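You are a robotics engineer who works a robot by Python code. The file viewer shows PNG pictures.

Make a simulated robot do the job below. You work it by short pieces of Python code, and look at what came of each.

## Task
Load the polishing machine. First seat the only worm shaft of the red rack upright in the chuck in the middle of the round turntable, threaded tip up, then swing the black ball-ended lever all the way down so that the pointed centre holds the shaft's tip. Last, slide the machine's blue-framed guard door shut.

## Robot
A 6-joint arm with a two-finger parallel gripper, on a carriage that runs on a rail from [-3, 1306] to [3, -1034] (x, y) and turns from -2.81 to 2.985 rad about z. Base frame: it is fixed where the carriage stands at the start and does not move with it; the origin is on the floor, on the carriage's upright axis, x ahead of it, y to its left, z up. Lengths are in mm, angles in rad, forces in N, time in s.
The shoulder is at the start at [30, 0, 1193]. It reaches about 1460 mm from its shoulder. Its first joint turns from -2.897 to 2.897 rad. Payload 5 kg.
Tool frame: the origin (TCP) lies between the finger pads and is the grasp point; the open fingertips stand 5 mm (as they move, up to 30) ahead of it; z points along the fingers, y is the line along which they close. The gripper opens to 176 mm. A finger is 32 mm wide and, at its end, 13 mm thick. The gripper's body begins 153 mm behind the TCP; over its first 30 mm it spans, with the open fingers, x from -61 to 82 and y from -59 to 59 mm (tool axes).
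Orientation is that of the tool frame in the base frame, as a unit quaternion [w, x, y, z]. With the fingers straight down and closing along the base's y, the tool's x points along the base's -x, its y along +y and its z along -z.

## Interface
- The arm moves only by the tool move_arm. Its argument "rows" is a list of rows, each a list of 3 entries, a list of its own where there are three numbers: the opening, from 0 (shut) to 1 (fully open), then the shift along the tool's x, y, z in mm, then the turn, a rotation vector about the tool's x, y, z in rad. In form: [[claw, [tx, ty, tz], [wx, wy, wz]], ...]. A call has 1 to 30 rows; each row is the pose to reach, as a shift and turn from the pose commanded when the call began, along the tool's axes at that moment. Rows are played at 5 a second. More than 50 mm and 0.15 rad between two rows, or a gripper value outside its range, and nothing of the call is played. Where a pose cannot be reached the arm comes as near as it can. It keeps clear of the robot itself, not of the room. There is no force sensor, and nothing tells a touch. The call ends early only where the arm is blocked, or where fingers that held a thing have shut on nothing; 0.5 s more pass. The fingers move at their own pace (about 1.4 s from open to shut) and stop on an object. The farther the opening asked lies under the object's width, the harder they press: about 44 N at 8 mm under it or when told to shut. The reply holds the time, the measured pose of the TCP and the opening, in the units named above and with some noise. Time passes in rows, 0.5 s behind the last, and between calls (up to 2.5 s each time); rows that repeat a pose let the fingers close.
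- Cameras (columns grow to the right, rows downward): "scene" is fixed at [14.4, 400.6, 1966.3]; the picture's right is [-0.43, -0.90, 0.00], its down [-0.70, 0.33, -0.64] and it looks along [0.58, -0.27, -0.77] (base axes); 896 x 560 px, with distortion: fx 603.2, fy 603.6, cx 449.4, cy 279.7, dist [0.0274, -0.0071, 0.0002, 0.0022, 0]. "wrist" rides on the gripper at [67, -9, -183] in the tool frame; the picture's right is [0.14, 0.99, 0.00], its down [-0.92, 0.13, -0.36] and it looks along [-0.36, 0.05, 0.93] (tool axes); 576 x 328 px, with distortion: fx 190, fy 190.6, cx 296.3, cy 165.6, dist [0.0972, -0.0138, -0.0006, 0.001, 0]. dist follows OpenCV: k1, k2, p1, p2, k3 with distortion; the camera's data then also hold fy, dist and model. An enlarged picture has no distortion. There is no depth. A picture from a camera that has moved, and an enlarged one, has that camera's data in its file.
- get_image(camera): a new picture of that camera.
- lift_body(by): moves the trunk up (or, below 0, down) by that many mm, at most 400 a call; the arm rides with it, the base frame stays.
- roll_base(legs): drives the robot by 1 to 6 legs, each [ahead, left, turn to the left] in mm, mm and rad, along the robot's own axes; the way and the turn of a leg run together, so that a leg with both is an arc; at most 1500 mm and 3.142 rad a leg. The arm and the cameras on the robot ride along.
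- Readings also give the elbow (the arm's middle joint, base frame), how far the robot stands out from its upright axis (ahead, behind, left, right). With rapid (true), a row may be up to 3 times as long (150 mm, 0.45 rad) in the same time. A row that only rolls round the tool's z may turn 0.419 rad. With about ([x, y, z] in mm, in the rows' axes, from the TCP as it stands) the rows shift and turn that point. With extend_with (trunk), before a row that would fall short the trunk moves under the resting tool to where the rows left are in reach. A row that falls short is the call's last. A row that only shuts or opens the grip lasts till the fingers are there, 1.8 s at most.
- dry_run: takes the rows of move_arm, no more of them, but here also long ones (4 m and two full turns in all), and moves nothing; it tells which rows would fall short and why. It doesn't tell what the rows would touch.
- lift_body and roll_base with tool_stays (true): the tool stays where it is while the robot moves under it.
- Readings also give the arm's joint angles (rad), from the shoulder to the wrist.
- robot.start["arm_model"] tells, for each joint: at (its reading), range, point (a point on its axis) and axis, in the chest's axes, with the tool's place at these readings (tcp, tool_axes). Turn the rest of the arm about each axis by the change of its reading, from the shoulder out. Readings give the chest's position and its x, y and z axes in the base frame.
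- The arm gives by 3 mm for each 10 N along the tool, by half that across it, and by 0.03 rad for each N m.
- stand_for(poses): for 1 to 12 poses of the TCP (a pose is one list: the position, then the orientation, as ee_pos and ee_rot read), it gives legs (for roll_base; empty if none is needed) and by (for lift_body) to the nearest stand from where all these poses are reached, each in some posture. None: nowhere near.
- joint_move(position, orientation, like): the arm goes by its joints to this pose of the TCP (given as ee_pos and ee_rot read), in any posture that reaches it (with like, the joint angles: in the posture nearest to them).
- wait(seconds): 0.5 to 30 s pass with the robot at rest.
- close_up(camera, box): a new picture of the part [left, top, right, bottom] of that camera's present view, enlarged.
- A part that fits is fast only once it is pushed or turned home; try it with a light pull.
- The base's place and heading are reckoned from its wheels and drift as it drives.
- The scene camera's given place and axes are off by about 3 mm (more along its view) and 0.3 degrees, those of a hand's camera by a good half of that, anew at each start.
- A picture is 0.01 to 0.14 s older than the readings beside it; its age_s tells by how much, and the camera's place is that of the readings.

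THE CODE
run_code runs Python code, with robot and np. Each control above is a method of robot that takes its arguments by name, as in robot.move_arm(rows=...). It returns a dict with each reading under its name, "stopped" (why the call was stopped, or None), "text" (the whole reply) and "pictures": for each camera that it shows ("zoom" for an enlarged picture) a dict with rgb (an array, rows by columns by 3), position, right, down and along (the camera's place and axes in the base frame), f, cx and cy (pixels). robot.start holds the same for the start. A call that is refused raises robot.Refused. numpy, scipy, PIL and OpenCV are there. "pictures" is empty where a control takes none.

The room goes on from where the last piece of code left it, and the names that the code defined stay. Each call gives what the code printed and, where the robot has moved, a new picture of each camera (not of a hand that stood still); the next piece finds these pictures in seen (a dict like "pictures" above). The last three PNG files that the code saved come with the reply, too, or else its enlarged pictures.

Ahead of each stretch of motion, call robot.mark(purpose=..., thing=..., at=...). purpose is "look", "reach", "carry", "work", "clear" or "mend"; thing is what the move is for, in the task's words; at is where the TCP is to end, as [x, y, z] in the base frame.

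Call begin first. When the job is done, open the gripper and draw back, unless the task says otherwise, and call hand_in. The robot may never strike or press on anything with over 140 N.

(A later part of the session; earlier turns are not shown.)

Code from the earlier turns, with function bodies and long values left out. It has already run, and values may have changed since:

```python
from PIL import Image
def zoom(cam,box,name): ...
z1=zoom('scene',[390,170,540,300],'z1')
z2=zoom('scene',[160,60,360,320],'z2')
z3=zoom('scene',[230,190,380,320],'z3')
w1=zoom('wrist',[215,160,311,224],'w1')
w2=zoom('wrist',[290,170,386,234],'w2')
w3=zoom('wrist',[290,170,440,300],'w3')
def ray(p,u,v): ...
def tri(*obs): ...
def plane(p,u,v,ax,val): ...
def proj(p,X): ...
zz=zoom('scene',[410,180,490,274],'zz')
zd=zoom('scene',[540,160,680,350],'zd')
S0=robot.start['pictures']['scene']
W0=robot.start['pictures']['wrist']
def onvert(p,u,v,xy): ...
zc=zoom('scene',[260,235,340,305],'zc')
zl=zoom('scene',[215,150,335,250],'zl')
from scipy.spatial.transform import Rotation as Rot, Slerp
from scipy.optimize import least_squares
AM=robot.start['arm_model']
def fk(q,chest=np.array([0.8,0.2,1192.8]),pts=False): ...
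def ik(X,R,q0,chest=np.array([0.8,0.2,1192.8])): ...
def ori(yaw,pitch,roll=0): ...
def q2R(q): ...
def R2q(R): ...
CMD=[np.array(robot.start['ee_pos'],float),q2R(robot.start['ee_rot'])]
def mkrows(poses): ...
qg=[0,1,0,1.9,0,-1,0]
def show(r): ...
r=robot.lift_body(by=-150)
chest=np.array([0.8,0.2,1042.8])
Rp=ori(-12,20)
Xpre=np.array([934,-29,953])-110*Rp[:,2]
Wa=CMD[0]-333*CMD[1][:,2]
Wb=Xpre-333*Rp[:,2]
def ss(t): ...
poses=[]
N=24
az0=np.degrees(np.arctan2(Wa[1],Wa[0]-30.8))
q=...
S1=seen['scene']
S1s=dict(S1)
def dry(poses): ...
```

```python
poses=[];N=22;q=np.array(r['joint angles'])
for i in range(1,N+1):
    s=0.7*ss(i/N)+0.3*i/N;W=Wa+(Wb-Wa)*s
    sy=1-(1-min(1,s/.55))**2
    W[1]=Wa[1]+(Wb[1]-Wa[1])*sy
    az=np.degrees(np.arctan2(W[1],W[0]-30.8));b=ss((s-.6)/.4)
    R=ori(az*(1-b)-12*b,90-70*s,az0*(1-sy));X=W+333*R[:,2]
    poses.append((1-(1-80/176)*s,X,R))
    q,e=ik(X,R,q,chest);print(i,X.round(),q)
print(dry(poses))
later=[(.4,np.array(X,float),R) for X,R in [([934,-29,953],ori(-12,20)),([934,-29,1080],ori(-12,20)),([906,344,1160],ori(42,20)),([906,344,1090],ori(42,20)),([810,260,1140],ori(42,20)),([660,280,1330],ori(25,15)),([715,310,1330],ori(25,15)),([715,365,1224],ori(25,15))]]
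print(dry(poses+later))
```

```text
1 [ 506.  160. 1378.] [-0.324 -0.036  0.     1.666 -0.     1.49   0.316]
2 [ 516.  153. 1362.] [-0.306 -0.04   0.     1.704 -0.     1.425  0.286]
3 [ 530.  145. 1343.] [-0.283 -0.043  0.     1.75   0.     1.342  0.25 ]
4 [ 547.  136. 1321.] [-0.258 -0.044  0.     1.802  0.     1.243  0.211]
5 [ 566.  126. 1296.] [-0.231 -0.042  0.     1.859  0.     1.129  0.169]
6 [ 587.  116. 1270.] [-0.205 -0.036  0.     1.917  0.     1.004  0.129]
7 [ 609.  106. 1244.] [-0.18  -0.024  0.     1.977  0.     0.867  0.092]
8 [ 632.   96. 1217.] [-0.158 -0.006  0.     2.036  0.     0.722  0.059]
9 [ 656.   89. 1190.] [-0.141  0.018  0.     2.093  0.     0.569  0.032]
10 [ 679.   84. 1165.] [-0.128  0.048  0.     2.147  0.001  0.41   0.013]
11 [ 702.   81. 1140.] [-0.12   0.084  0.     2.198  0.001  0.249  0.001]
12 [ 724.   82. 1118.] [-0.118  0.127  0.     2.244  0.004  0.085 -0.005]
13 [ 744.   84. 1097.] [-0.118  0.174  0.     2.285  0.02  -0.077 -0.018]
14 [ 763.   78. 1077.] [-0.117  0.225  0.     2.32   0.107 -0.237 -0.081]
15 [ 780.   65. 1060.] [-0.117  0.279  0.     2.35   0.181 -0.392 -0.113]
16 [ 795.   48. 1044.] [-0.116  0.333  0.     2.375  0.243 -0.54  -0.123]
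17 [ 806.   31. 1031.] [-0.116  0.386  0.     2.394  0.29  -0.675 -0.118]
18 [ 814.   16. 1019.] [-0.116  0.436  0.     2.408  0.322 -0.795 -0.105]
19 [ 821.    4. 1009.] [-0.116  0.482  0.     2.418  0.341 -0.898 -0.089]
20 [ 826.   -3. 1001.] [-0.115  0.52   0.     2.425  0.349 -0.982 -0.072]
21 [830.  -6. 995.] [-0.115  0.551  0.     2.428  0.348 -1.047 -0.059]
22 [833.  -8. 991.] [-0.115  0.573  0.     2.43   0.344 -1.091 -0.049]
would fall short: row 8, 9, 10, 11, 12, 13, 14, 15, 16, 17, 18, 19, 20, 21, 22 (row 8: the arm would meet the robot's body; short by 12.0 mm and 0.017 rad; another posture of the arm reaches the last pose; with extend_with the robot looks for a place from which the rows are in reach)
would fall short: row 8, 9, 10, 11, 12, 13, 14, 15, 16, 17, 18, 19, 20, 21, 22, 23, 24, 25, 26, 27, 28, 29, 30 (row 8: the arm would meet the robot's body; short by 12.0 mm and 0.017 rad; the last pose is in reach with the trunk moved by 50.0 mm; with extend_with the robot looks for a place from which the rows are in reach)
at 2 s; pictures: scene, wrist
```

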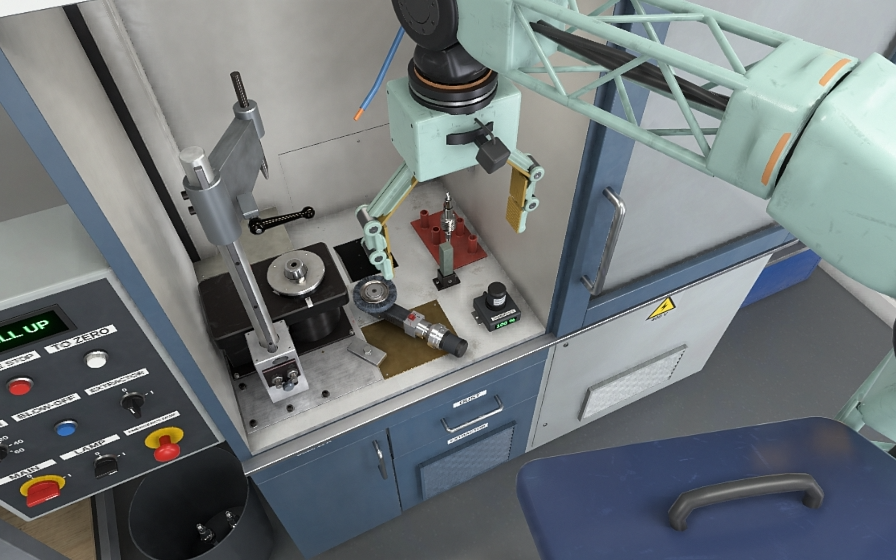

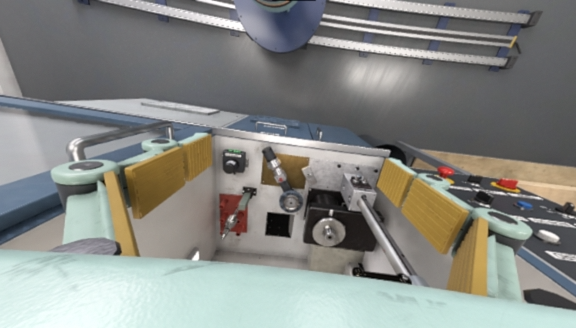

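```python
qs=np.array(r['joint angles'])
def jposes(qlist,n=6,g=1.0,chest_=None):
    out=[];qa=qs
    for qb in qlist:
        qb=np.array(qb,float)
        for i in range(1,n+1):
            X,R=fk(qa+(qb-qa)*i/n,chest);out.append((g,X,R))
        qa=qb
    return out
for q1 in [-0.2,-0.1,-0.05,0,0.1,0.2,0.3,0.5]:
    print(q1,dry(jposes([[q1,-.03,0,1.64,0,1.53,0],[q1,0.0,0,2.05,0,.7,0],[q1,.2,0,2.3,0,-.2,0],[q1,.57,0,2.43,0,-1.09,0]])))
for uv in [(523,465),(820,418),(680,527),(815,503)]:
    print(plane(S1,*uv,2,1548),plane(S1,*uv,2,1600))
```

```text
-0.2 would fall short: row 9, 10, 11, 12, 13, 14, 15, 16, 17, 18, 19, 20, 21, 22, 23, 24 (row 9: the arm would meet the robot's body; short by 13.0 mm and 0.017 rad; another posture of the arm reaches the last pose; with extend_with the robot looks for a place from which the rows are in reach)
-0.1 would fall short: row 12, 13, 14, 15, 16, 17, 18, 19, 20, 21, 22, 23, 24 (row 12: the arm would meet the robot's body; short by 26.0 mm and 0.07 rad; another posture of the arm reaches the last pose; with extend_with the robot looks for a place from which the rows are in reach)
-0.05 would fall short: row 13, 14, 15, 16, 17, 18, 19, 20, 21, 22, 23, 24 (row 13: the arm would meet the robot's body; short by 20.0 mm and 0.035 rad; another posture of the arm reaches the last pose; with extend_with the robot looks for a place from which the rows are in reach)
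0 every row is in reach
0.1 every row is in reach
0.2 every row is in reach
0.3 every row is in reach
0.5 every row is in reach
[ 148.641  279.383 1548.   ] [ 131.954  294.451 1600.   ]
[  87.349   60.487 1548.   ] [  78.281  102.767 1600.   ]
[  67.653  205.851 1548.   ] [  61.033  230.061 1600.   ]
[  42.28  112.76 1548.  ] [  38.814  148.542 1600.   ]
at 2 s; pictures: scene, wrist
```

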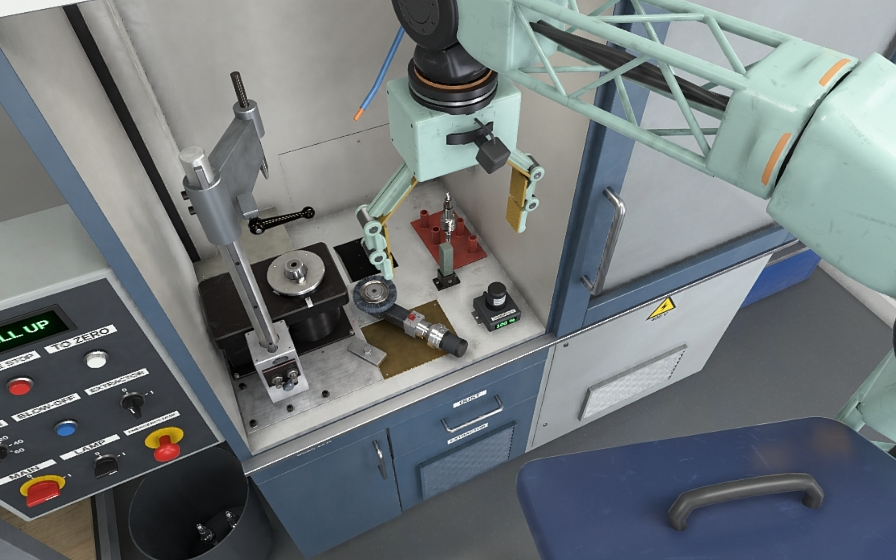

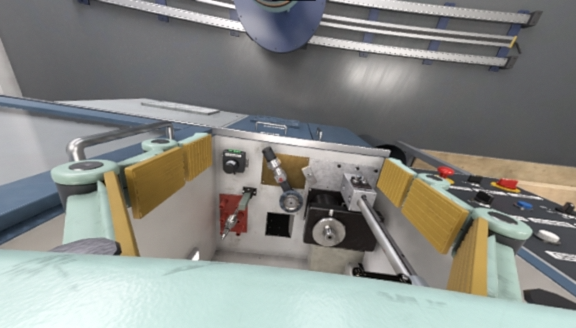

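```python
w1b=zoom('wrist',[205,180,301,244],'w1b')
w2b=zoom('wrist',[290,200,386,264],'w2b')
w3b=zoom('wrist',[330,240,426,294],'w3b')
robot.mark(purpose='reach',thing='worm shaft in the red rack',at=[934,-29,953])
r=robot.roll_base(legs=[[0,0,1.15]],tool_stays=True)
show(r);print(r['text'])
```

```text
w1b (326, 576, 3) {'position': array([ 431.3,  154.6, 1573.5]), 'right': array([-0.138,  0.99 ,  0.   ]), 'down': array([0.923, 0.129, 0.363]), 'along': array([ 0.36 ,  0.05 , -0.932]), 'f': 986.1, 'cx': 507.9, 'cy': -73.3, 'age_s': 0.032}
w2b (326, 576, 3) {'position': array([ 431.3,  154.6, 1573.5]), 'right': array([-0.138,  0.99 ,  0.   ]), 'down': array([0.923, 0.129, 0.363]), 'along': array([ 0.36 ,  0.05 , -0.932]), 'f': 994.5, 'cx': 75.0, 'cy': -175.7, 'age_s': 0.032}
w3b (326, 576, 3) {'position': array([ 431.3,  154.6, 1573.5]), 'right': array([-0.138,  0.99 ,  0.   ]), 'down': array([0.923, 0.129, 0.363]), 'along': array([ 0.36 ,  0.05 , -0.932]), 'f': 1182.4, 'cx': -196.3, 'cy': -439.4, 'age_s': 0.032}
stopped None t 12.0
pos [ 495.   170.5 1388.6] err [-3.2  6.1 -0.2] roterr [0.004 0.002 0.014] gap 176.1
q [0.88, -0.019, 0.0, 1.627, 0.005, 1.536, 0.269] elbow [41.9, 37.1, 1696.1] chest [1.0, -0.3, 1043.3] out [1462.0, 1212.0, 738.0, 629.0] base [0.5, -0.9, 1.162]
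t: 12.0
ee_pos: [495.0, 170.5, 1388.6]
ee_rot: [-0.001, -0.007, 1.0, 0.002]
finger_gap: 176.1
joint angles: [0.88, -0.019, 0.0, 1.627, 0.005, 1.536, 0.269]
elbow: [41.9, 37.1, 1696.1]
trunk travel left (down, up): [-11.0, 339.0]
robot x, y, heading: [0.5, -0.9, 1.162]
stands out: [1462.0, 1212.0, 738.0, 629.0]
chest position: [1.0, -0.3, 1043.3]
chest axes: [[0.3972, 0.9177, 0.0001], [-0.9177, 0.3972, 0.0], [-0.0001, 0.0, 1.0]]
at 12 s; pictures: scene, wrist, w1b.png, w2b.png, w3b.png
```

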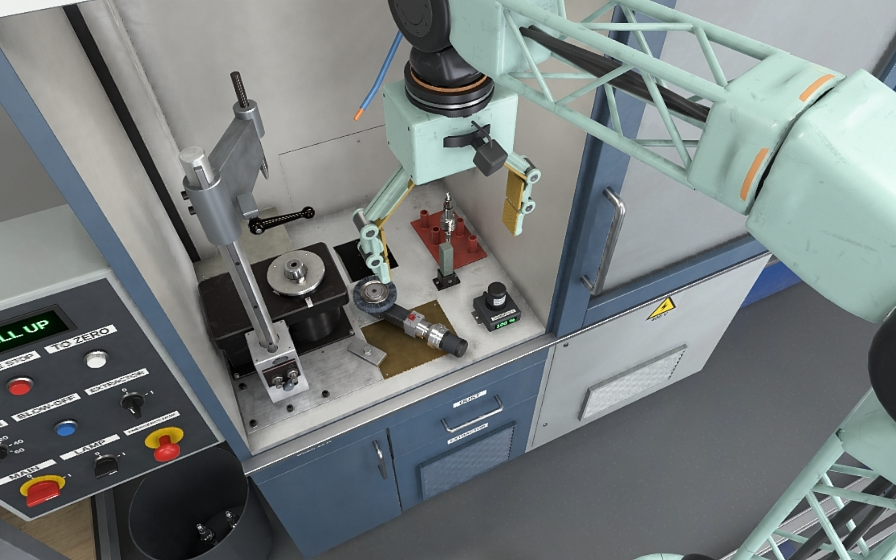

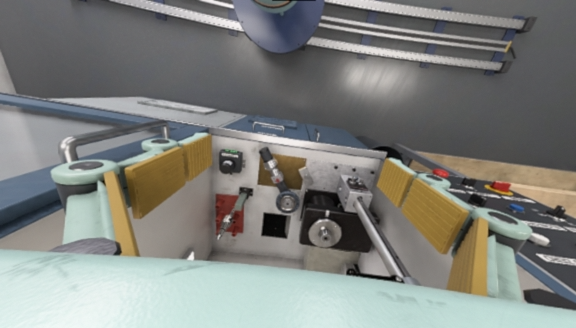

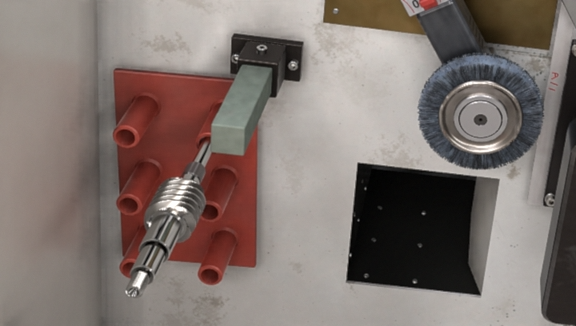

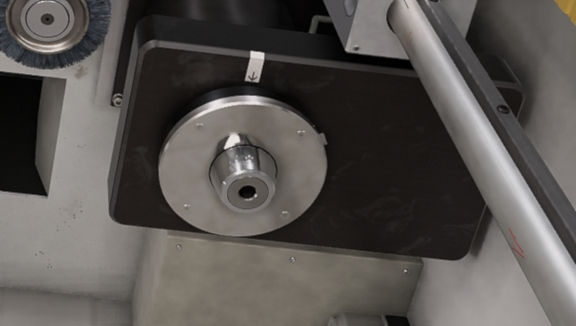

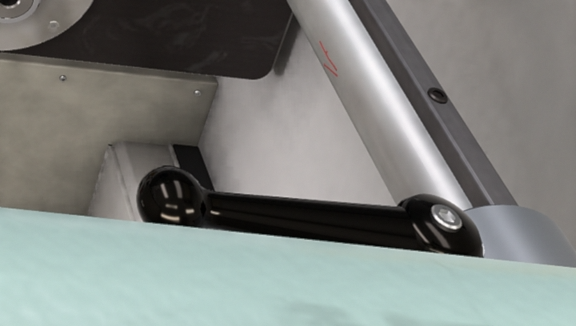

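```python
print('tip',tri((zz,438,83),(w1,151,262),(w1b,131.5,293)))
print('chuck',tri((zc,397,236),(w2,219.5,218),(w2b,248,192.5)))
print('ball',tri((zl,635,351),(w2,297,256),(w3b,172,198)))
print('hub screw',tri((zl,355,456),(w2,459,263),(w3b,447,217)))
print('brush',tri((z3,747,436),(w1,433.5,134.5),(w1b,480.5,119.5)))
w1c=zoom('wrist',[205,180,301,244],'w1c')
w2c=zoom('wrist',[290,200,386,264],'w2c')
rr=robot.get_image(camera='wrist');print(rr.keys(),rr['text'])
HEAD=1.162
_fk=fk
def fk(q,chest=None,pts=False):
    c=np.array([0.8,0.0,1043.0]) if chest is None else chest
    Rz=Rot.from_rotvec([0,0,HEAD]).as_matrix()
    X,R,P=_fk(q,np.zeros(3),True)
    o=(Rz@X+c,Rz@R,[Rz@p+c for p in P])
    return o if pts else o[:2]
print(fk(r['joint angles'])[0])
CMD=[np.array(r['ee_pos'],float),q2R(r['ee_rot'])]
sh=fk(r['joint angles'],pts=True)[2][0];print(sh)
Wa=CMD[0]-333*CMD[1][:,2]
poses=[];N=22;q=np.array(r['joint angles'])
az0=np.degrees(np.arctan2(Wa[1]-sh[1],Wa[0]-sh[0]))
for i in range(1,N+1):
    s=0.7*ss(i/N)+0.3*i/N;W=Wa+(Wb-Wa)*s
    az=np.degrees(np.arctan2(W[1]-sh[1],W[0]-sh[0]));b=ss((s-.6)/.4)
    R=ori(az*(1-b)-12*b,90-70*s,az0*(1-s));X=W+333*R[:,2]
    poses.append((1-(1-80/176)*s,X,R))
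    q,e=ik(X,R,q,chest);print(i,X.round(),q)
print(dry(poses+later))
```

```text
tip (array([ 934.242,  -30.024, 1040.208]), [1.7, 1.3, 2.8])
chuck (array([ 905.521,  344.1  , 1012.908]), [3.1, 1.5, 1.6])
ball (array([ 727.742,  310.474, 1304.529]), [1.8, 1.0, 0.8])
hub screw (array([ 715.935,  390.802, 1310.565]), [2.9, 1.3, 1.7])
brush (array([862.298, 192.729, 889.717]), [1.5, 0.9, 1.0])
w1c (326, 576, 3) {'position': array([ 427.5,  158.4, 1573.2]), 'right': array([-0.151,  0.989,  0.004]), 'down': array([0.923, 0.14 , 0.358]), 'along': array([ 0.353,  0.058, -0.934]), 'f': 986.1, 'cx': 507.9, 'cy': -73.3, 'age_s': 0.044}
w2c (326, 576, 3) {'position': array([ 427.5,  158.4, 1573.2]), 'right': array([-0.151,  0.989,  0.004]), 'down': array([0.923, 0.14 , 0.358]), 'along': array([ 0.353,  0.058, -0.934]), 'f': 994.5, 'cx': 75.0, 'cy': -175.7, 'age_s': 0.044}
dict_keys(['stopped', 'text', 'taken', 'pictures']) taken
[ 495.997  169.299 1387.782]
[ 12.725  27.528 865.   ]
1 [ 503.  169. 1378.] [ 0.881 -0.022  0.     1.651 -0.     1.491  0.28 ]
2 [ 514.  169. 1362.] [ 0.887 -0.022  0.     1.685 -0.     1.425  0.272]
3 [ 528.  169. 1343.] [ 0.895 -0.022  0.     1.727  0.     1.342  0.263]
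4 [ 545.  168. 1321.] [ 0.904 -0.019  0.     1.776  0.     1.244  0.252]
5 [ 563.  167. 1296.] [ 0.914 -0.014  0.     1.829  0.     1.131  0.239]
6 [ 584.  166. 1270.] [ 0.925 -0.005  0.     1.885  0.     1.005  0.225]
7 [ 606.  163. 1243.] [0.938 0.008 0.    1.943 0.    0.87  0.21 ]
8 [ 629.  160. 1217.] [0.951 0.026 0.    2.    0.    0.725 0.194]
9 [ 653.  156. 1190.] [0.964 0.049 0.    2.057 0.    0.574 0.177]
10 [ 677.  151. 1165.] [0.978 0.078 0.    2.111 0.001 0.417 0.159]
11 [ 699.  146. 1140.] [0.992 0.113 0.    2.161 0.001 0.256 0.141]
12 [ 721.  139. 1118.] [1.006 0.153 0.    2.208 0.004 0.095 0.121]
13 [ 742.  132. 1096.] [ 1.02   0.198  0.     2.249  0.025 -0.065  0.084]
14 [ 762.  116. 1077.] [ 1.033  0.247  0.     2.286  0.117 -0.223  0.   ]
15 [ 779.   94. 1060.] [ 1.046  0.298  0.     2.316  0.188 -0.377 -0.045]
16 [ 794.   70. 1044.] [ 1.058  0.35   0.     2.341  0.241 -0.522 -0.067]
17 [ 805.   46. 1031.] [ 1.069  0.401  0.     2.36   0.276 -0.655 -0.073]
18 [ 814.   27. 1019.] [ 1.079  0.449  0.     2.375  0.297 -0.773 -0.071]
19 [ 820.   12. 1009.] [ 1.087  0.492  0.     2.385  0.304 -0.874 -0.065]
20 [ 826.    1. 1001.] [ 1.094  0.53   0.     2.391  0.302 -0.957 -0.058]
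21 [830.  -5. 995.] [ 1.1    0.559  0.     2.395  0.295 -1.02  -0.053]
22 [833.  -8. 991.] [ 1.104  0.58   0.     2.397  0.288 -1.064 -0.049]
every row is in reach
at 12 s; pictures: scene, wrist, w1c.png, w2c.png
```

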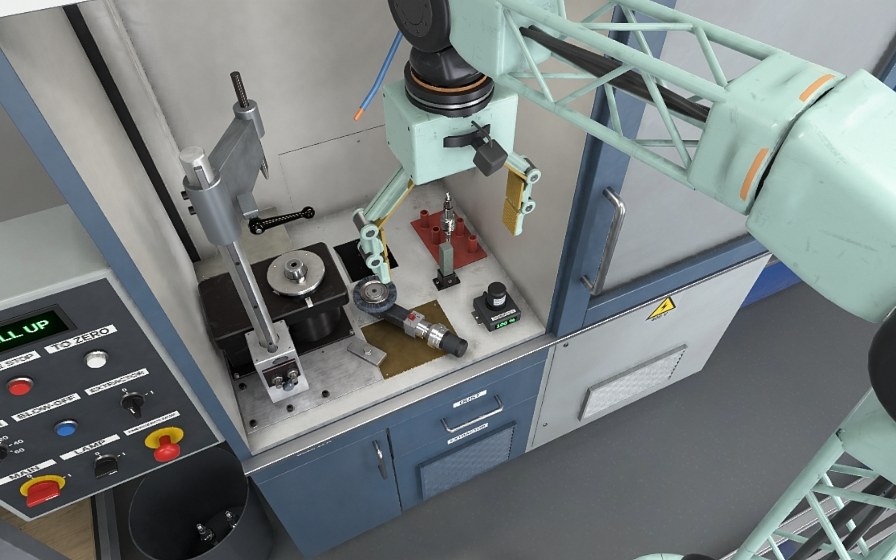

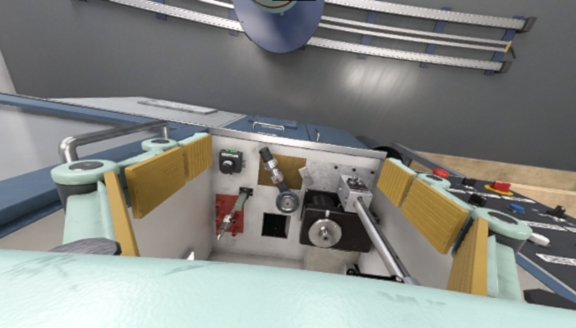

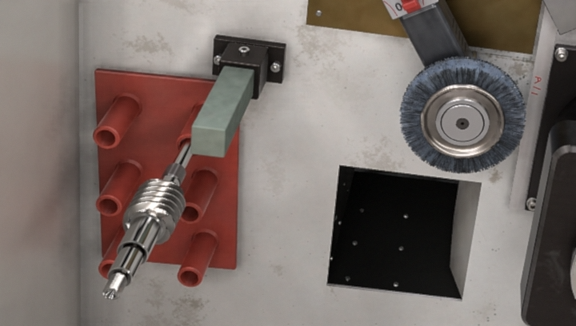

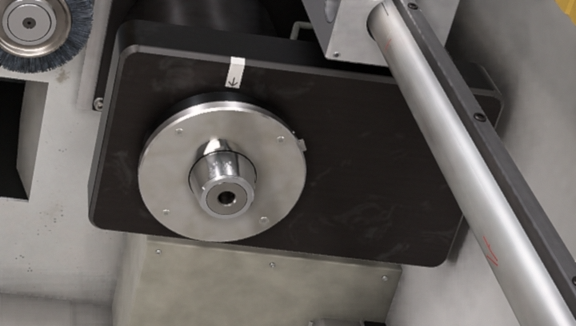

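```python
print(plane(w1c,109,295,2,1040)-plane(w1b,131.5,293,2,1040),plane(w2c,227.5,197.5,2,1012)-plane(w2b,248,192.5,2,1012),plane(w1c,463,124,2,890)-plane(w1b,480.5,119.5,2,890))
def go(poses,**k):
    global r
    r=robot.move_arm(rows=mkrows(poses),**k)
    if r['stopped'] is None:
        CMD[0]=np.array(poses[-1][1],float);CMD[1]=poses[-1][2]
    else: print(r['text'])
    show(r);return r
robot.mark(purpose='reach',thing='worm shaft in the red rack',at=[934,-29,953])
go(poses)
Wp=r['pictures']['wrist']
for z in (1040,951,866,812): print(proj(Wp,[934,-29,z]))
wa=zoom('wrist',[230,130,390,220],'wa')
wb=zoom('wrist',[230,50,390,140],'wb')
zz2=zoom('scene',[400,180,520,330],'zz2')
```

```text
[-4.351 -1.539  0.   ] [-5.642 -2.573  0.   ] [-4.075 -1.996  0.   ]
stopped None t 17.0
pos [832.3  -6.4 989.5] err [-0.593  1.109 -1.122] roterr [0.001 0.001 0.002] gap 81.1
q [1.105, 0.583, 0.0, 2.398, 0.284, -1.066, -0.047] elbow [408.5, 48.4, 1559.0] chest [1.2, -0.2, 1043.4] out [1462.0, 1212.0, 738.0, 809.0] base [0.5, -0.9, 1.162]
Traceback (most recent call last):
  File "code12", line 11, in <module>
    Wp=r['pictures']['wrist']
       ~~~~~~~~~~~~~^^^^^^^^^
KeyError: 'wrist'
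at 17 s; pictures: scene, wrist
```

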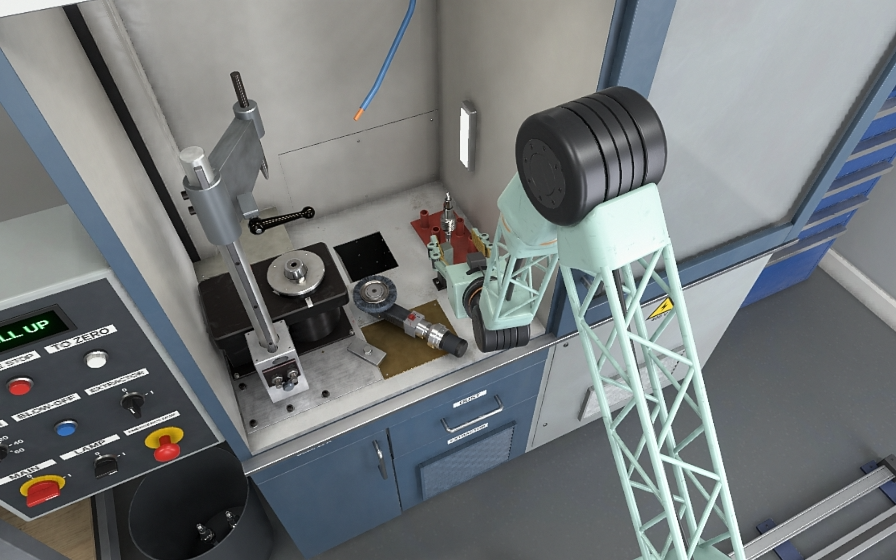

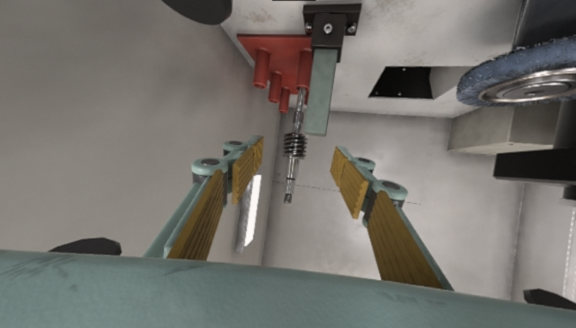

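```python
Wp=seen['wrist']
for z in (1040,951,866,812): print(proj(Wp,[934,-29,z]))
wa=zoom('wrist',[225,128,365,208],'wa')
wb=zoom('wrist',[230,60,370,140],'wb')
zz2=zoom('scene',[400,180,520,330],'zz2')
```

```text
[289.073 192.525]
[296.402 136.056]
[303.637  80.088]
[308.499  42.394]
wa (326, 576, 3) {'position': array([640.1,  23.5, 990.9]), 'right': array([ 0.158,  0.979, -0.13 ]), 'down': array([0.001, 0.131, 0.991]), 'along': array([ 0.987, -0.157,  0.019]), 'f': 780.7, 'cx': 293.4, 'cy': 153.4, 'age_s': 0.035}
wb (326, 576, 3) {'position': array([640.1,  23.5, 990.9]), 'right': array([ 0.158,  0.979, -0.13 ]), 'down': array([0.001, 0.131, 0.991]), 'along': array([ 0.987, -0.157,  0.019]), 'f': 793.1, 'cx': 273.3, 'cy': 429.2, 'age_s': 0.035}
zz2 (563, 896, 3) {'position': array([  14.4,  400.6, 1966.3]), 'right': array([-0.426, -0.905,  0.   ]), 'down': array([-0.698,  0.329, -0.636]), 'along': array([ 0.575, -0.271, -0.772]), 'f': 2267.4, 'cx': 408.3, 'cy': 374.3, 'age_s': 0.046}
at 17 s; pictures: wa.png, wb.png, zz2.png
```

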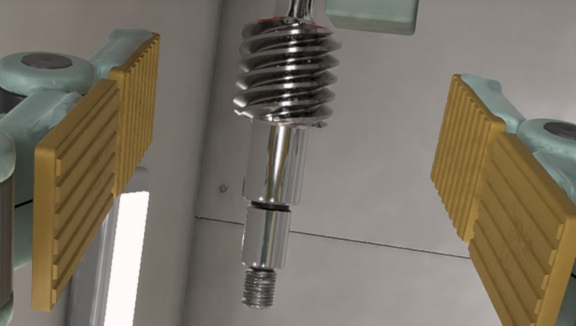

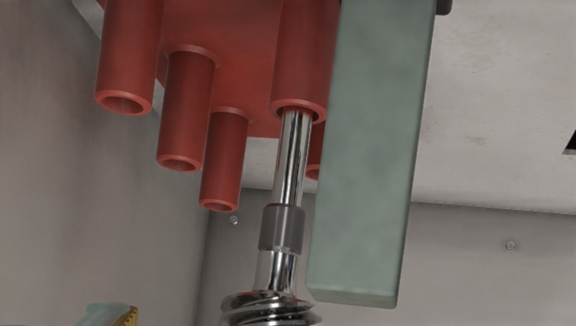

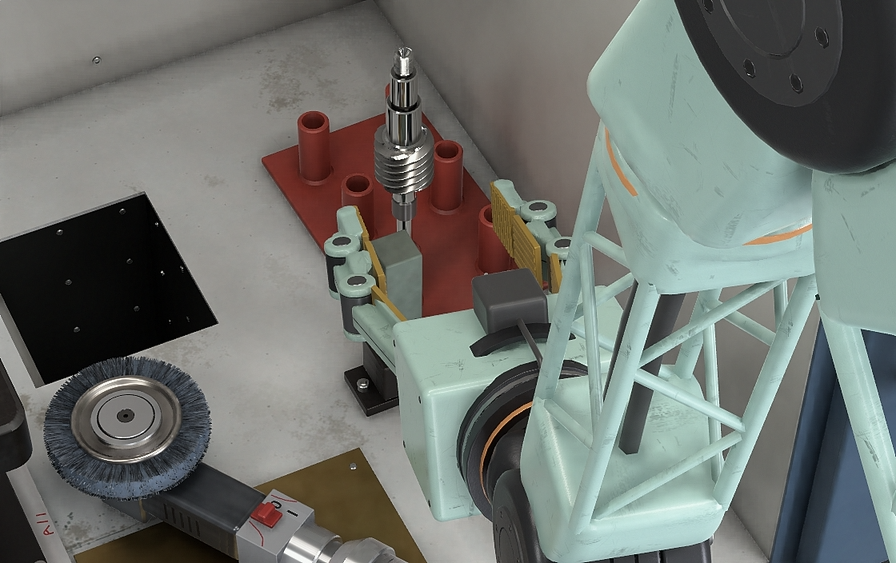

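```python
zs=zoom('scene',[410,205,510,295],'zs')
wc=zoom('wrist',[230,0,390,90],'wc')
# obs: name -> list of (picture, u, v, group)
OBS={
'tip':[(zz,438,83,'S'),(w1,151,262,'A'),(w1b,131.5,293,'B'),(w1c,109,295,'C'),(wa,257.5,306,'D')],
'tFR':[(zz,583,341,'S'),(w1,133,153,'A'),(w1b,126,137,'B'),(w1c,105,138,'C'),(wb,123,102,'D')],
'tMR':[(zz,508,239,'S'),(w1,134,213,'A'),(w1b,129,205,'B'),(w1c,108,206,'C'),(wb,178.5,162.5,'D')],
'tBL':[(zz,292.5,192,'S'),(w1,203,275,'A'),(w1b,210,274,'B'),(w1c,190,277,'C')],
'sFR':[(zz,466,406,'S'),(w1,210,134,'A'),(w1b,211,125,'B'),(w1c,191,127,'C'),(wb,307,288,'D')],
'sFL':[(zz,409,424,'S'),(w1b,246,126,'B'),(wb,397,295,'D')],
'sBL':[(zz,383,385,'S'),(w1b,243,154,'B'),(w1c,223,157,'C'),(wb,396,309,'D')],
'chuck':[(zc,397,236,'S'),(w2,219.5,218,'A'),(w2b,248,192.5,'B'),(w2c,227.5,197.5,'C')],
'brush':[(z3,747,436,'S'),(w1,433.5,134.5,'A'),(w1b,480.5,119.5,'B'),(w1c,463,124,'C')],
'ball':[(zl,635,351,'S'),(w2,297,256,'A'),(w3b,172,198,'B')],
'hub':[(zl,355,456,'S'),(w2,459,263,'A'),(w3b,447,217,'B')],
}
for k,v in OBS.items(): print(k,tri(*[o[:3] for o in v]))
POSE={'D':(np.array(r['ee_pos']),q2R(r['ee_rot']))}
```

```text
zs (563, 896, 3) {'position': array([  14.4,  400.6, 1966.3]), 'right': array([-0.426, -0.905,  0.   ]), 'down': array([-0.698,  0.329, -0.636]), 'along': array([ 0.575, -0.271, -0.772]), 'f': 3775.8, 'cx': 381.7, 'cy': 467.3, 'age_s': 0.046}
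wc (326, 576, 3) {'position': array([640.1,  23.5, 990.9]), 'right': array([ 0.158,  0.979, -0.13 ]), 'down': array([0.001, 0.131, 0.991]), 'along': array([ 0.987, -0.157,  0.019]), 'f': 705.4, 'cx': 240.2, 'cy': 577.3, 'age_s': 0.035}
tip (array([ 922.042,  -26.566, 1053.32 ]), [3.8, 2.3, 2.0, 3.5, 0.8])
tFR (array([924.037, -92.994, 881.891]), [3.0, 2.9, 0.9, 4.2, 1.2])
tMR (array([991.397, -90.616, 881.773]), [2.9, 3.1, 1.2, 3.9, 1.4])
tBL (array([1074.325,  -25.371,  860.152]), [0.6, 2.7, 1.3, 3.4])
sFR (array([852.609,  -4.935, 955.043]), [3.6, 2.8, 1.1, 3.5, 1.6])
sFL (array([851.376,  19.944, 954.92 ]), [1.9, 0.1, 2.0])
sBL (array([873.884,  18.932, 955.184]), [3.4, 1.5, 2.6, 1.5])
chuck (array([ 906.271,  344.096, 1010.923]), [2.3, 2.2, 2.4, 2.2])
brush (array([862.683, 192.243, 887.965]), [0.8, 1.6, 1.7, 2.3])
ball (array([ 727.742,  310.474, 1304.529]), [1.8, 1.0, 0.8])
hub (array([ 715.935,  390.802, 1310.565]), [2.9, 1.3, 1.7])
at 17 s; pictures: zs.png, wc.png
```

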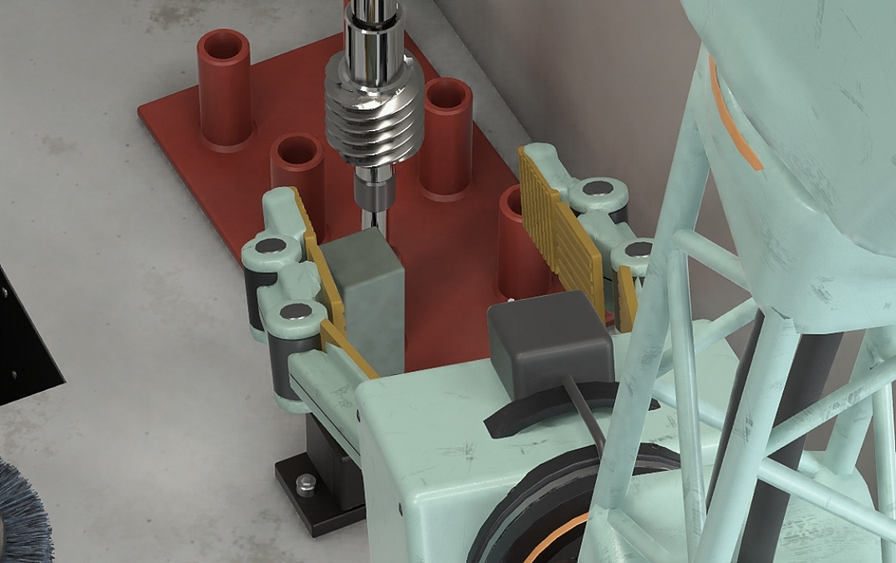

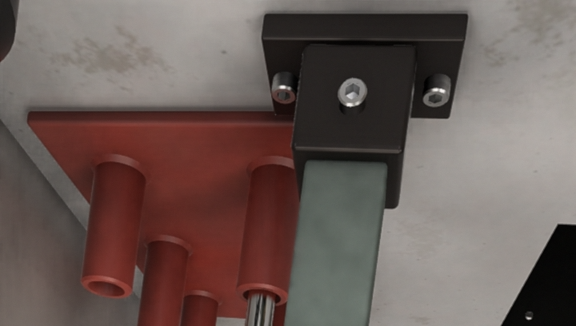

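```python
OBS.update({
'plFR':[(zz,672,453,'S'),(w1,121,98,'A'),(w1b,114,69,'B'),(w1c,95,70,'C'),(wc,28,125,'D')],
'scL':[(zs,305,481,'S'),(w1,274,93,'A'),(w1b,293,65,'B'),(w1c,276,67,'C'),(wc,435,97,'D')],
'scF':[(z1,383,482,'S'),(w1,247,77,'A'),(w1b,261,47,'B'),(w1c,244,49,'C'),(wc,352,91,'D')]})
# tool-fixed points: name -> (init, [(pic,u,v,camgroup,posegroup)])
TOBS={'Rtop':([-16,-40.5,25],[(zs,519,149,'S','D'),(wa,152,146,'D','D')]),
      'Ltop':([-16,40.5,25],[(zs,296,188,'S','D'),(wa,431,177,'D','D')])}
def corr(p,g,par,groups):
    C=np.c_[p['right'],p['down'],p['along']];o=np.array(p['position'],float)
    if g=='S':
        o=o+C@par[0:3];C=C@Rot.from_rotvec(par[3:6]).as_matrix()
    else:
        o=o+C@par[6:9];C=C@Rot.from_rotvec(par[9:12]).as_matrix()
        if g in groups:
            e=par[15+6*groups.index(g):][:6];o=o+e[:3];C=Rot.from_rotvec(e[3:]).as_matrix()@C
        if g in 'AB':
            Rz=Rot.from_rotvec([0,0,par[14]]).as_matrix();o=Rz@o+[par[12],par[13],0];C=Rz@C
    d=dict(p);d.update(position=o,right=C[:,0],down=C[:,1],along=C[:,2]);return d
def BA(verbose=True,extra=None):
    global PAR,GR,PT,TP
    GR=sorted({o[3] for v in OBS.values() for o in v}-{'S'})
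    sig=np.r_[2,2,4,[.004]*3,[1.2]*3,[.0025]*3,3,3,.008,np.tile([.6,.6,.6,.0015,.0015,.0015],len(GR))]
    names=list(OBS);tn=list(TOBS);n=len(sig)
    x0=np.r_[np.zeros(n),np.concatenate([tri(*[o[:3] for o in OBS[k]])[0] for k in names]),np.concatenate([TOBS[k][0] for k in tn])]
    def f(x):
        par=x[:n]*sig;res=[x[:n]];cache={}
        def cc(p,g):
            if id(p) not in cache: cache[id(p)]=corr(p,g,par,GR)
            return cache[id(p)]
        P=x[n:].reshape(-1,3)
        for k,X in zip(names,P):
            for p,u,v,g in OBS[k]: res.append((proj(cc(p,g),X)-[u,v])/1.0)
        for k,X in zip(tn,P[len(names):]):
            for p,u,v,g,pg in TOBS[k][1]:
                res.append((proj(cc(p,g),POSE[pg][0]+POSE[pg][1]@X)-[u,v])/2.5)
        if extra: res.append(extra(dict(zip(names+tn,P))))
        return np.concatenate(res)
    s=least_squares(f,x0,loss='soft_l1',f_scale=2)
    PAR=s.x[:n]*sig;P=s.x[n:].reshape(-1,3);PT=dict(zip(names+tn,P))
    sd=np.sqrt(np.diag(np.linalg.inv(s.jac.T@s.jac)))[n:].reshape(-1,3)
    if verbose:
        print('par/sig',s.x[:n].round(1),'rms',np.sqrt(np.mean(s.fun[n:]**2)),'max',abs(s.fun[n:]).max())
        print('par',PAR[:15])
        for k,X,d in zip(names+tn,P,sd): print(k,X.round(1),d.round(1))
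BA()
cs=lambda p,g='S':corr(p,g,PAR,GR)
xy=PT['tip'][:2]
for n,(p,u,v) in dict(top=(wa,257.5,306),sh1=(wa,264,266),sh2=(wa,272,205),wormtop=(wa,282,118),wormbot=(wa,291,25),collar_t=(wb,280.5,247),collar_b=(wb,285,209),tube=(wb,298.5,110),stem=(wb,297,112),tubebot=(wc,272,168)).items():
    print(n,onvert(cs(p,'D'),u,v,xy))
for n,(u,v,w) in dict(top=(438,83,24),sh1=(437,116,44),sh2=(437,164,57),wormtop=(438,217,95),wormbot=(438,278,93),collar_t=(437.5,312,40),collar_b=(437.5,340,40),stem=(437.5,365,26)).items():
    X,s=onvert(cs(zz),u,v,xy);print(n,X,w*s)
```

```text
par/sig [ 0.3 -0.5 -0.5  0.9  0.4  0.9 -0.2  1.3 -0.6 -0.6 -0.8 -0.3 -0.5 -0.5
  0.1 -0.9  0.2  0.4 -0.8  0.6 -0.2  0.8 -0.3 -0.3 -0.4 -0.1  0.3  0.8
  0.5 -0.2  0.7 -1.7  0.7 -0.7 -0.3 -0.   0.9  0.2 -0.1] rms 0.6534093838044911 max 2.401215904028504
par [ 0.594 -0.994 -1.87   0.004  0.002  0.004 -0.217  1.522 -0.696 -0.001
 -0.002 -0.001 -1.505 -1.39   0.001]
tip [ 923.8  -28.5 1056.4] [1.2 1.5 1.5]
tFR [928.3 -96.6 882.3] [1.6 1.6 1.8]
tMR [995.2 -94.1 882.9] [1.7 1.7 1.9]
tBL [1054.4  -21.   889.2] [4.6 2.2 4.9]
sFR [854.6  -7.  957.3] [1.4 1.4 1.5]
sFL [854.4  17.3 956.8] [1.5 1.4 1.5]
sBL [877.6  17.  957.1] [1.4 1.4 1.6]
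chuck [ 899.   339.3 1024.3] [2.8 1.6 2.5]
brush [855.5 189.8 905.2] [2.8 1.6 3.3]
ball [ 724.9  307.  1310.4] [2.1 1.4 1.8]
hub [ 713.6  387.  1315.7] [2.1 1.5 1.6]
plFR [ 894.3 -122.7  835.5] [1.8 1.7 2. ]
scL [866.8  28.8 839.8] [1.8 1.5 1.9]
scF [845.7   4.4 852.8] [1.9 1.5 1.9]
Rtop [-20.1 -40.2  24.2] [1.6 1.5 1.9]
Ltop [-19.2  41.3  25.9] [1.6 1.5 1.8]
top (array([ 923.792,  -28.318, 1056.392]), np.float64(0.3723161300189735))
sh1 (array([ 923.878,  -27.839, 1041.262]), np.float64(0.3719319143549151))
sh2 (array([ 923.884,  -27.805, 1018.34 ]), np.float64(0.3713333307071226))
wormtop (array([923.801, -28.266, 985.841]), np.float64(0.3704728900255959))
wormbot (array([923.599, -29.364, 951.351]), np.float64(0.36953760172273437))
collar_t (array([923.791, -28.324, 932.304]), np.float64(0.3633012521927704))
collar_b (array([923.764, -28.474, 918.477]), np.float64(0.3629414545711742))
tube (array([923.807, -28.235, 882.495]), np.float64(0.3620215646492108))
stem (array([923.727, -28.673, 883.28 ]), np.float64(0.36203004632274743))
tubebot (array([923.291, -30.944, 832.013]), np.float64(0.40545681802051986))
top [ 923.817  -28.363 1055.808] 8.920543030097344
sh1 [ 923.994  -27.986 1039.258] 16.50919167318784
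sh2 [ 924.021  -27.927 1014.617] 21.685638447665184
wormtop [923.889 -28.209 986.594] 36.70894911513735
wormbot [923.924 -28.135 953.237] 36.595918752793395
collar_t [924.028 -27.913 934.108] 15.902908616770791
collar_b [924.046 -27.876 918.055] 16.039479534885185
stem [924.061 -27.842 903.487] 10.5062199336427
at 17 s; pictures: none, as the robot has not moved
```

```python
def toolray(p,u,v,pose):
    o,d=ray(p,u,v);return pose[1].T@(o-pose[0]),pose[1].T@d
for (u,v,y) in [(152,146,-40.5),(160,33,-40.5),(431,177,40.5),(454,74,40.5),(51,311,-40.5),(54,148,-40.5)]:
    o,d=toolray(wa,u,v,POSE['D']);print(o,o+d*(y-o[1])/d[1],o+d*(25-o[2])/d[2])
f1=zoom('wrist',[200,128,296,208],'f1');f2=zoom('wrist',[300,140,396,220],'f2')
for n,p in (('f1',f1),('f2',f2)): Image.fromarray(p['rgb']).resize((1152,652),Image.LANCZOS).save(n+'.png')
```

```text
[  65.326  -10.303 -182.929] [-21.872 -40.5    33.222] [-18.555 -39.351  25.   ]
[  65.326  -10.303 -182.929] [ 12.769 -40.5    31.397] [ 14.338 -39.599  25.   ]
[  65.326  -10.303 -182.929] [-15.653  40.5    21.718] [-16.952  41.315  25.   ]
[  65.326  -10.303 -182.929] [14.988 40.5   21.538] [14.136 41.36  25.   ]
[  65.326  -10.303 -182.929] [-11.652 -40.5   -71.015] [-77.695 -66.408  25.   ]
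[  65.326  -10.303 -182.929] [ 18.257 -40.5   -72.174] [-23.041 -66.994  25.   ]
f1 (326, 576, 3) {'position': array([640.1,  23.5, 990.9]), 'right': array([ 0.158,  0.979, -0.13 ]), 'down': array([0.001, 0.131, 0.991]), 'along': array([ 0.987, -0.157,  0.019]), 'f': 780.7, 'cx': 482.1, 'cy': 153.4, 'age_s': 0.035}
f2 (326, 576, 3) {'position': array([640.1,  23.5, 990.9]), 'right': array([ 0.158,  0.979, -0.13 ]), 'down': array([0.001, 0.131, 0.991]), 'along': array([ 0.987, -0.157,  0.019]), 'f': 782.2, 'cx': 80.5, 'cy': 104.7, 'age_s': 0.035}
at 17 s; pictures: f1.png, f2.png
```

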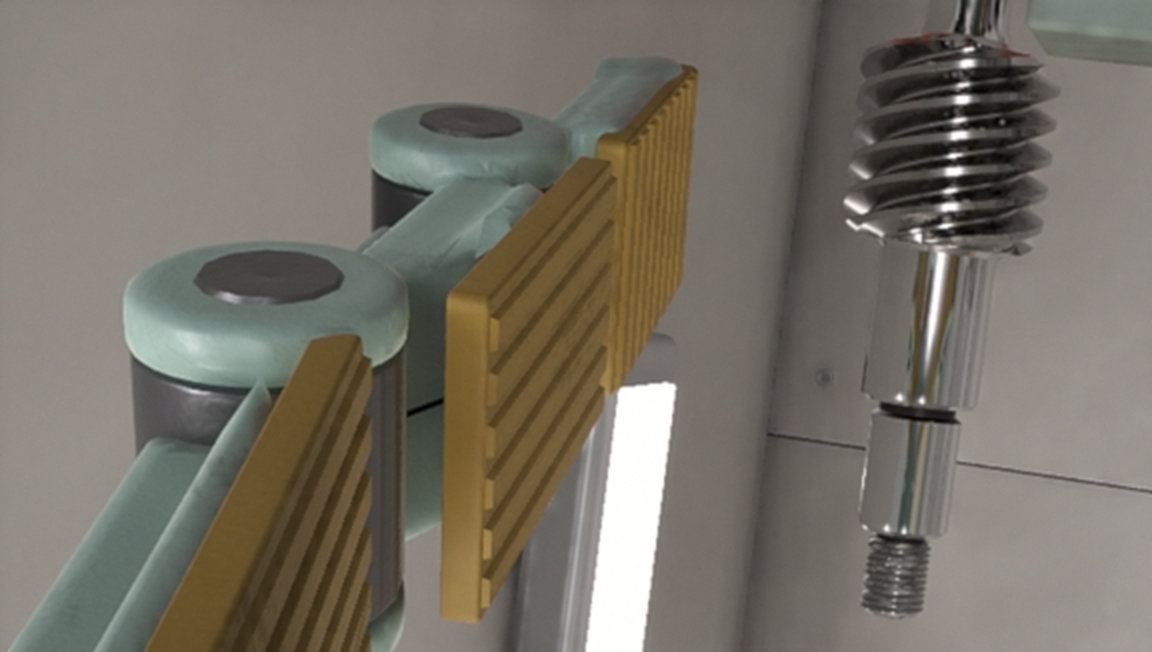

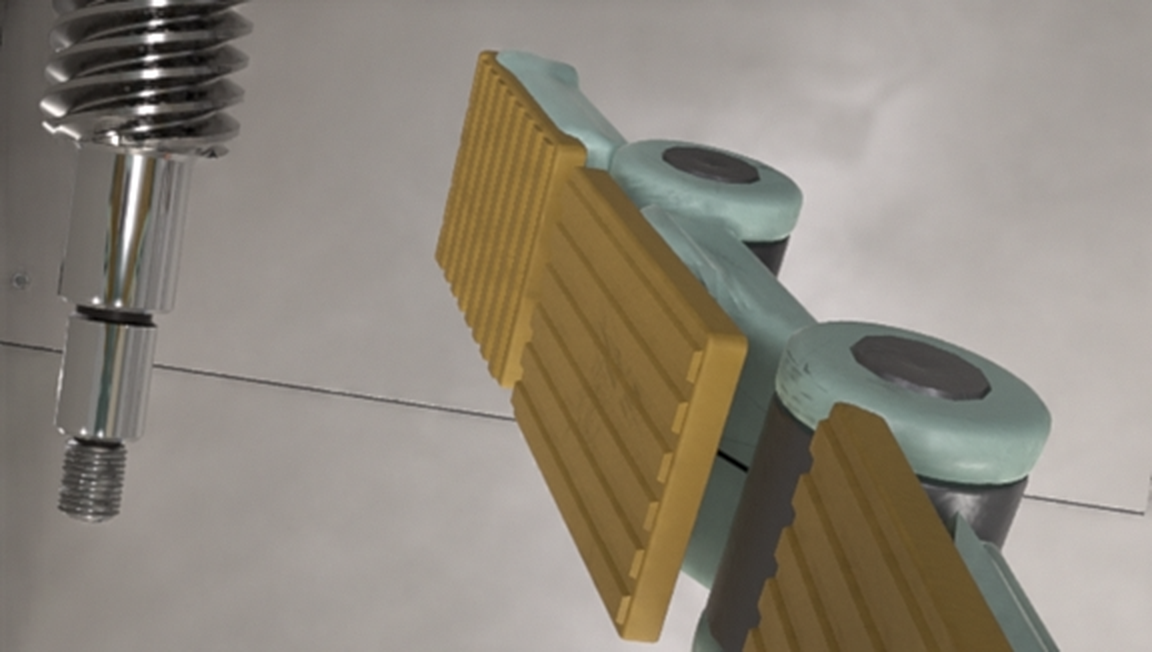

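```python
Ctc=q2R([0,0,1,0]).T@np.c_[W0['right'],W0['down'],W0['along']]
def tpose(p):
    R=np.c_[p['right'],p['down'],p['along']]@np.linalg.inv(Ctc);R=Rot.from_matrix(R).as_matrix()
    return p['position']-R@np.array([67,-9.3,-183.3]),R
POSE['D']=tpose(wa);print(POSE['D'][0],CMD[0],Rot.from_matrix(POSE['D'][1]@CMD[1].T).as_rotvec())
TOBS['Rtop']=([-16,-40.5,25],[(zs,519,149,'S','D'),(f1,341.5,141,'D','D')])
TOBS['Ltop']=([-16,40.5,25],[(zs,296,188,'S','D'),(f2,217,130,'D','D')])
TOBS['Rbot']=([16,-40.5,25],[(f1,349,33,'D','D')])
TOBS['Lbot']=([16,40.5,25],[(f2,240,25,'D','D')])
def ex(P):
    z=np.mean([P[k][2] for k in('Rtop','Ltop','Rbot','Lbot')])
    return np.concatenate([(P[k]-[TOBS[k][0][0],TOBS[k][0][1],z])/.6 for k in('Rtop','Ltop','Rbot','Lbot')])
BA(extra=ex)
xy=PT['tip'][:2]
for n,(p,u,v) in dict(top=(wa,257.5,306),sh1=(wa,264,266),sh2=(wa,272,205),wormtop=(wa,282,118),wormbot=(wa,291,25),collar_t=(wb,280.5,247),collar_b=(wb,285,209),tube=(wb,298.5,110)).items():
    print(n,onvert(cs(p,'D'),u,v,xy))
```

```text
[832.972  -7.719 991.258] [832.893  -7.509 990.622] [ 0.001 -0.001  0.001]
par/sig [ 0.5 -0.4 -0.4  0.8  0.6  0.8 -0.8  0.5 -0.8 -0.2 -0.9 -0.4 -0.5 -0.4
  0.1 -0.9  0.2  0.4 -0.8  0.6 -0.2  0.7 -0.3 -0.4 -0.3 -0.   0.3  0.8
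  0.5 -0.2  0.8 -1.7  0.7 -1.  -0.6 -0.3  0.8  0.4 -0.4] rms 0.6288525346438298 max 2.4351223338700265
par [ 0.918 -0.846 -1.725  0.003  0.002  0.003 -0.937  0.576 -0.921 -0.001
 -0.002 -0.001 -1.361 -1.248  0.001]
tip [ 923.3  -29.7 1055.1] [1.2 0.6 0.7]
tFR [927.6 -98.  880.9] [1.6 0.8 1. ]
tMR [994.6 -95.5 881.5] [1.7 0.8 1.1]
tBL [1053.5  -22.2  888. ] [4.5 1.6 4.6]
sFR [853.9  -8.3 956.1] [1.3 0.5 0.7]
sFL [853.7  16.1 955.6] [1.4 0.5 0.7]
sBL [876.9  15.8 955.8] [1.3 0.5 0.7]
chuck [ 897.7  338.3 1023.6] [2.5 0.8 2.4]
brush [854.4 188.8 904.5] [2.6 0.7 3.1]
ball [ 724.   306.2 1309.8] [2.  0.8 1.7]
hub [ 712.6  386.2 1315.1] [2.  1.  1.6]
plFR [ 893.5 -124.   834.2] [1.7 0.9 1.3]
scL [865.8  27.6 838.7] [1.7 0.6 1.3]
scF [844.8   3.2 851.7] [1.7 0.6 1.3]
Rtop [-16.  -40.5  25.4] [0.5 0.5 1.5]
Ltop [-16.1  40.7  25.3] [0.5 0.5 1.5]
Rbot [ 16.  -40.6  25.3] [0.5 0.5 1.6]
Lbot [15.9 40.5 25.3] [0.5 0.5 1.6]
top (array([ 923.37 ,  -29.568, 1055.058]), np.float64(0.3723725952706295))
sh1 (array([ 923.455,  -29.098, 1039.928]), np.float64(0.37201015994170744))
sh2 (array([ 923.459,  -29.074, 1017.003]), np.float64(0.3714446055410829))
wormtop (array([923.374, -29.551, 984.495]), np.float64(0.37063074318401984))
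wormbot (array([923.166, -30.667, 949.984]), np.float64(0.3697443082264623))
collar_t (array([923.358, -29.636, 930.922]), np.float64(0.3635317187389098))
collar_b (array([923.329, -29.793, 917.082]), np.float64(0.36319115489786336))
tube (array([923.37 , -29.572, 881.06 ]), np.float64(0.3623214570554582))
at 17 s; pictures: none, as the robot has not moved
```

```python
from scipy.interpolate import PchipInterpolator
def path(wps,n,ease=0.7,g0=None):
    # wps: list of (g,X,R); smooth path from the commanded pose
    G=[GRIP if g0 is None else g0]+[w[0] for w in wps];Xs=np.array([CMD[0]]+[np.array(w[1],float) for w in wps]);Rs=[CMD[1]]+[w[2] for w in wps]
    rv=np.array([Rot.from_matrix(R@Rs[0].T).as_rotvec() for R in Rs])
    d=np.r_[0,np.cumsum(np.maximum(np.linalg.norm(np.diff(Xs,axis=0),axis=1),300*np.linalg.norm(np.diff(rv,axis=0),axis=1))+1e-6)]
    I=PchipInterpolator(d,np.c_[G,Xs,rv]);out=[]
    for i in range(1,n+1):
        v=I(d[-1]*(ease*ss(i/n)+(1-ease)*i/n));out.append((float(np.clip(v[0],0,1)),v[1:4],Rot.from_rotvec(v[4:]).as_matrix()@Rs[0]))
    return out
GRIP=80/176
Xg=np.array([923.3,-29.5,969.5])-2*Rp[:,2]*[1,1,0]
robot.mark(purpose='reach',thing='worm shaft in the red rack',at=Xg.tolist())
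go(path([(72/176,Xg-65*Rp[:,2],Rp),(56/176,Xg,Rp)],8));GRIP=56/176
g1=zoom('wrist',[200,90,400,260],'g1');print(tpose(g1)[0]-CMD[0])
zs2=zoom('scene',[400,180,510,280],'zs2')
```

```text
stopped None t 19.1
pos [920.6 -28.7 969.7] err [-0.862  0.409  0.2  ] roterr [-0.003 -0.001 -0.003] gap 57.1
q [1.145, 0.668, 0.0, 2.211, 0.264, -0.967, -0.073] elbow [448.2, 35.0, 1527.1] chest [0.9, -0.2, 1043.4] out [1462.0, 1212.0, 738.0, 897.0] base [0.5, -0.9, 1.162]
g1 (326, 576, 3) {'position': array([727.3,   2.6, 970.9]), 'right': array([ 0.161,  0.978, -0.132]), 'down': array([0.003, 0.133, 0.991]), 'along': array([ 0.987, -0.16 ,  0.018]), 'f': 372.6, 'cx': 281.4, 'cy': 145.5, 'age_s': 0.038}
[-1.411 -0.249  1.612]
zs2 (563, 896, 3) {'position': array([  14.4,  400.6, 1966.3]), 'right': array([-0.426, -0.905,  0.   ]), 'down': array([-0.698,  0.329, -0.636]), 'along': array([ 0.575, -0.271, -0.772]), 'f': 3400.3, 'cx': 416.5, 'cy': 561.3, 'age_s': 0.05}
at 19 s; pictures: scene, wrist, g1.png, zs2.png
```

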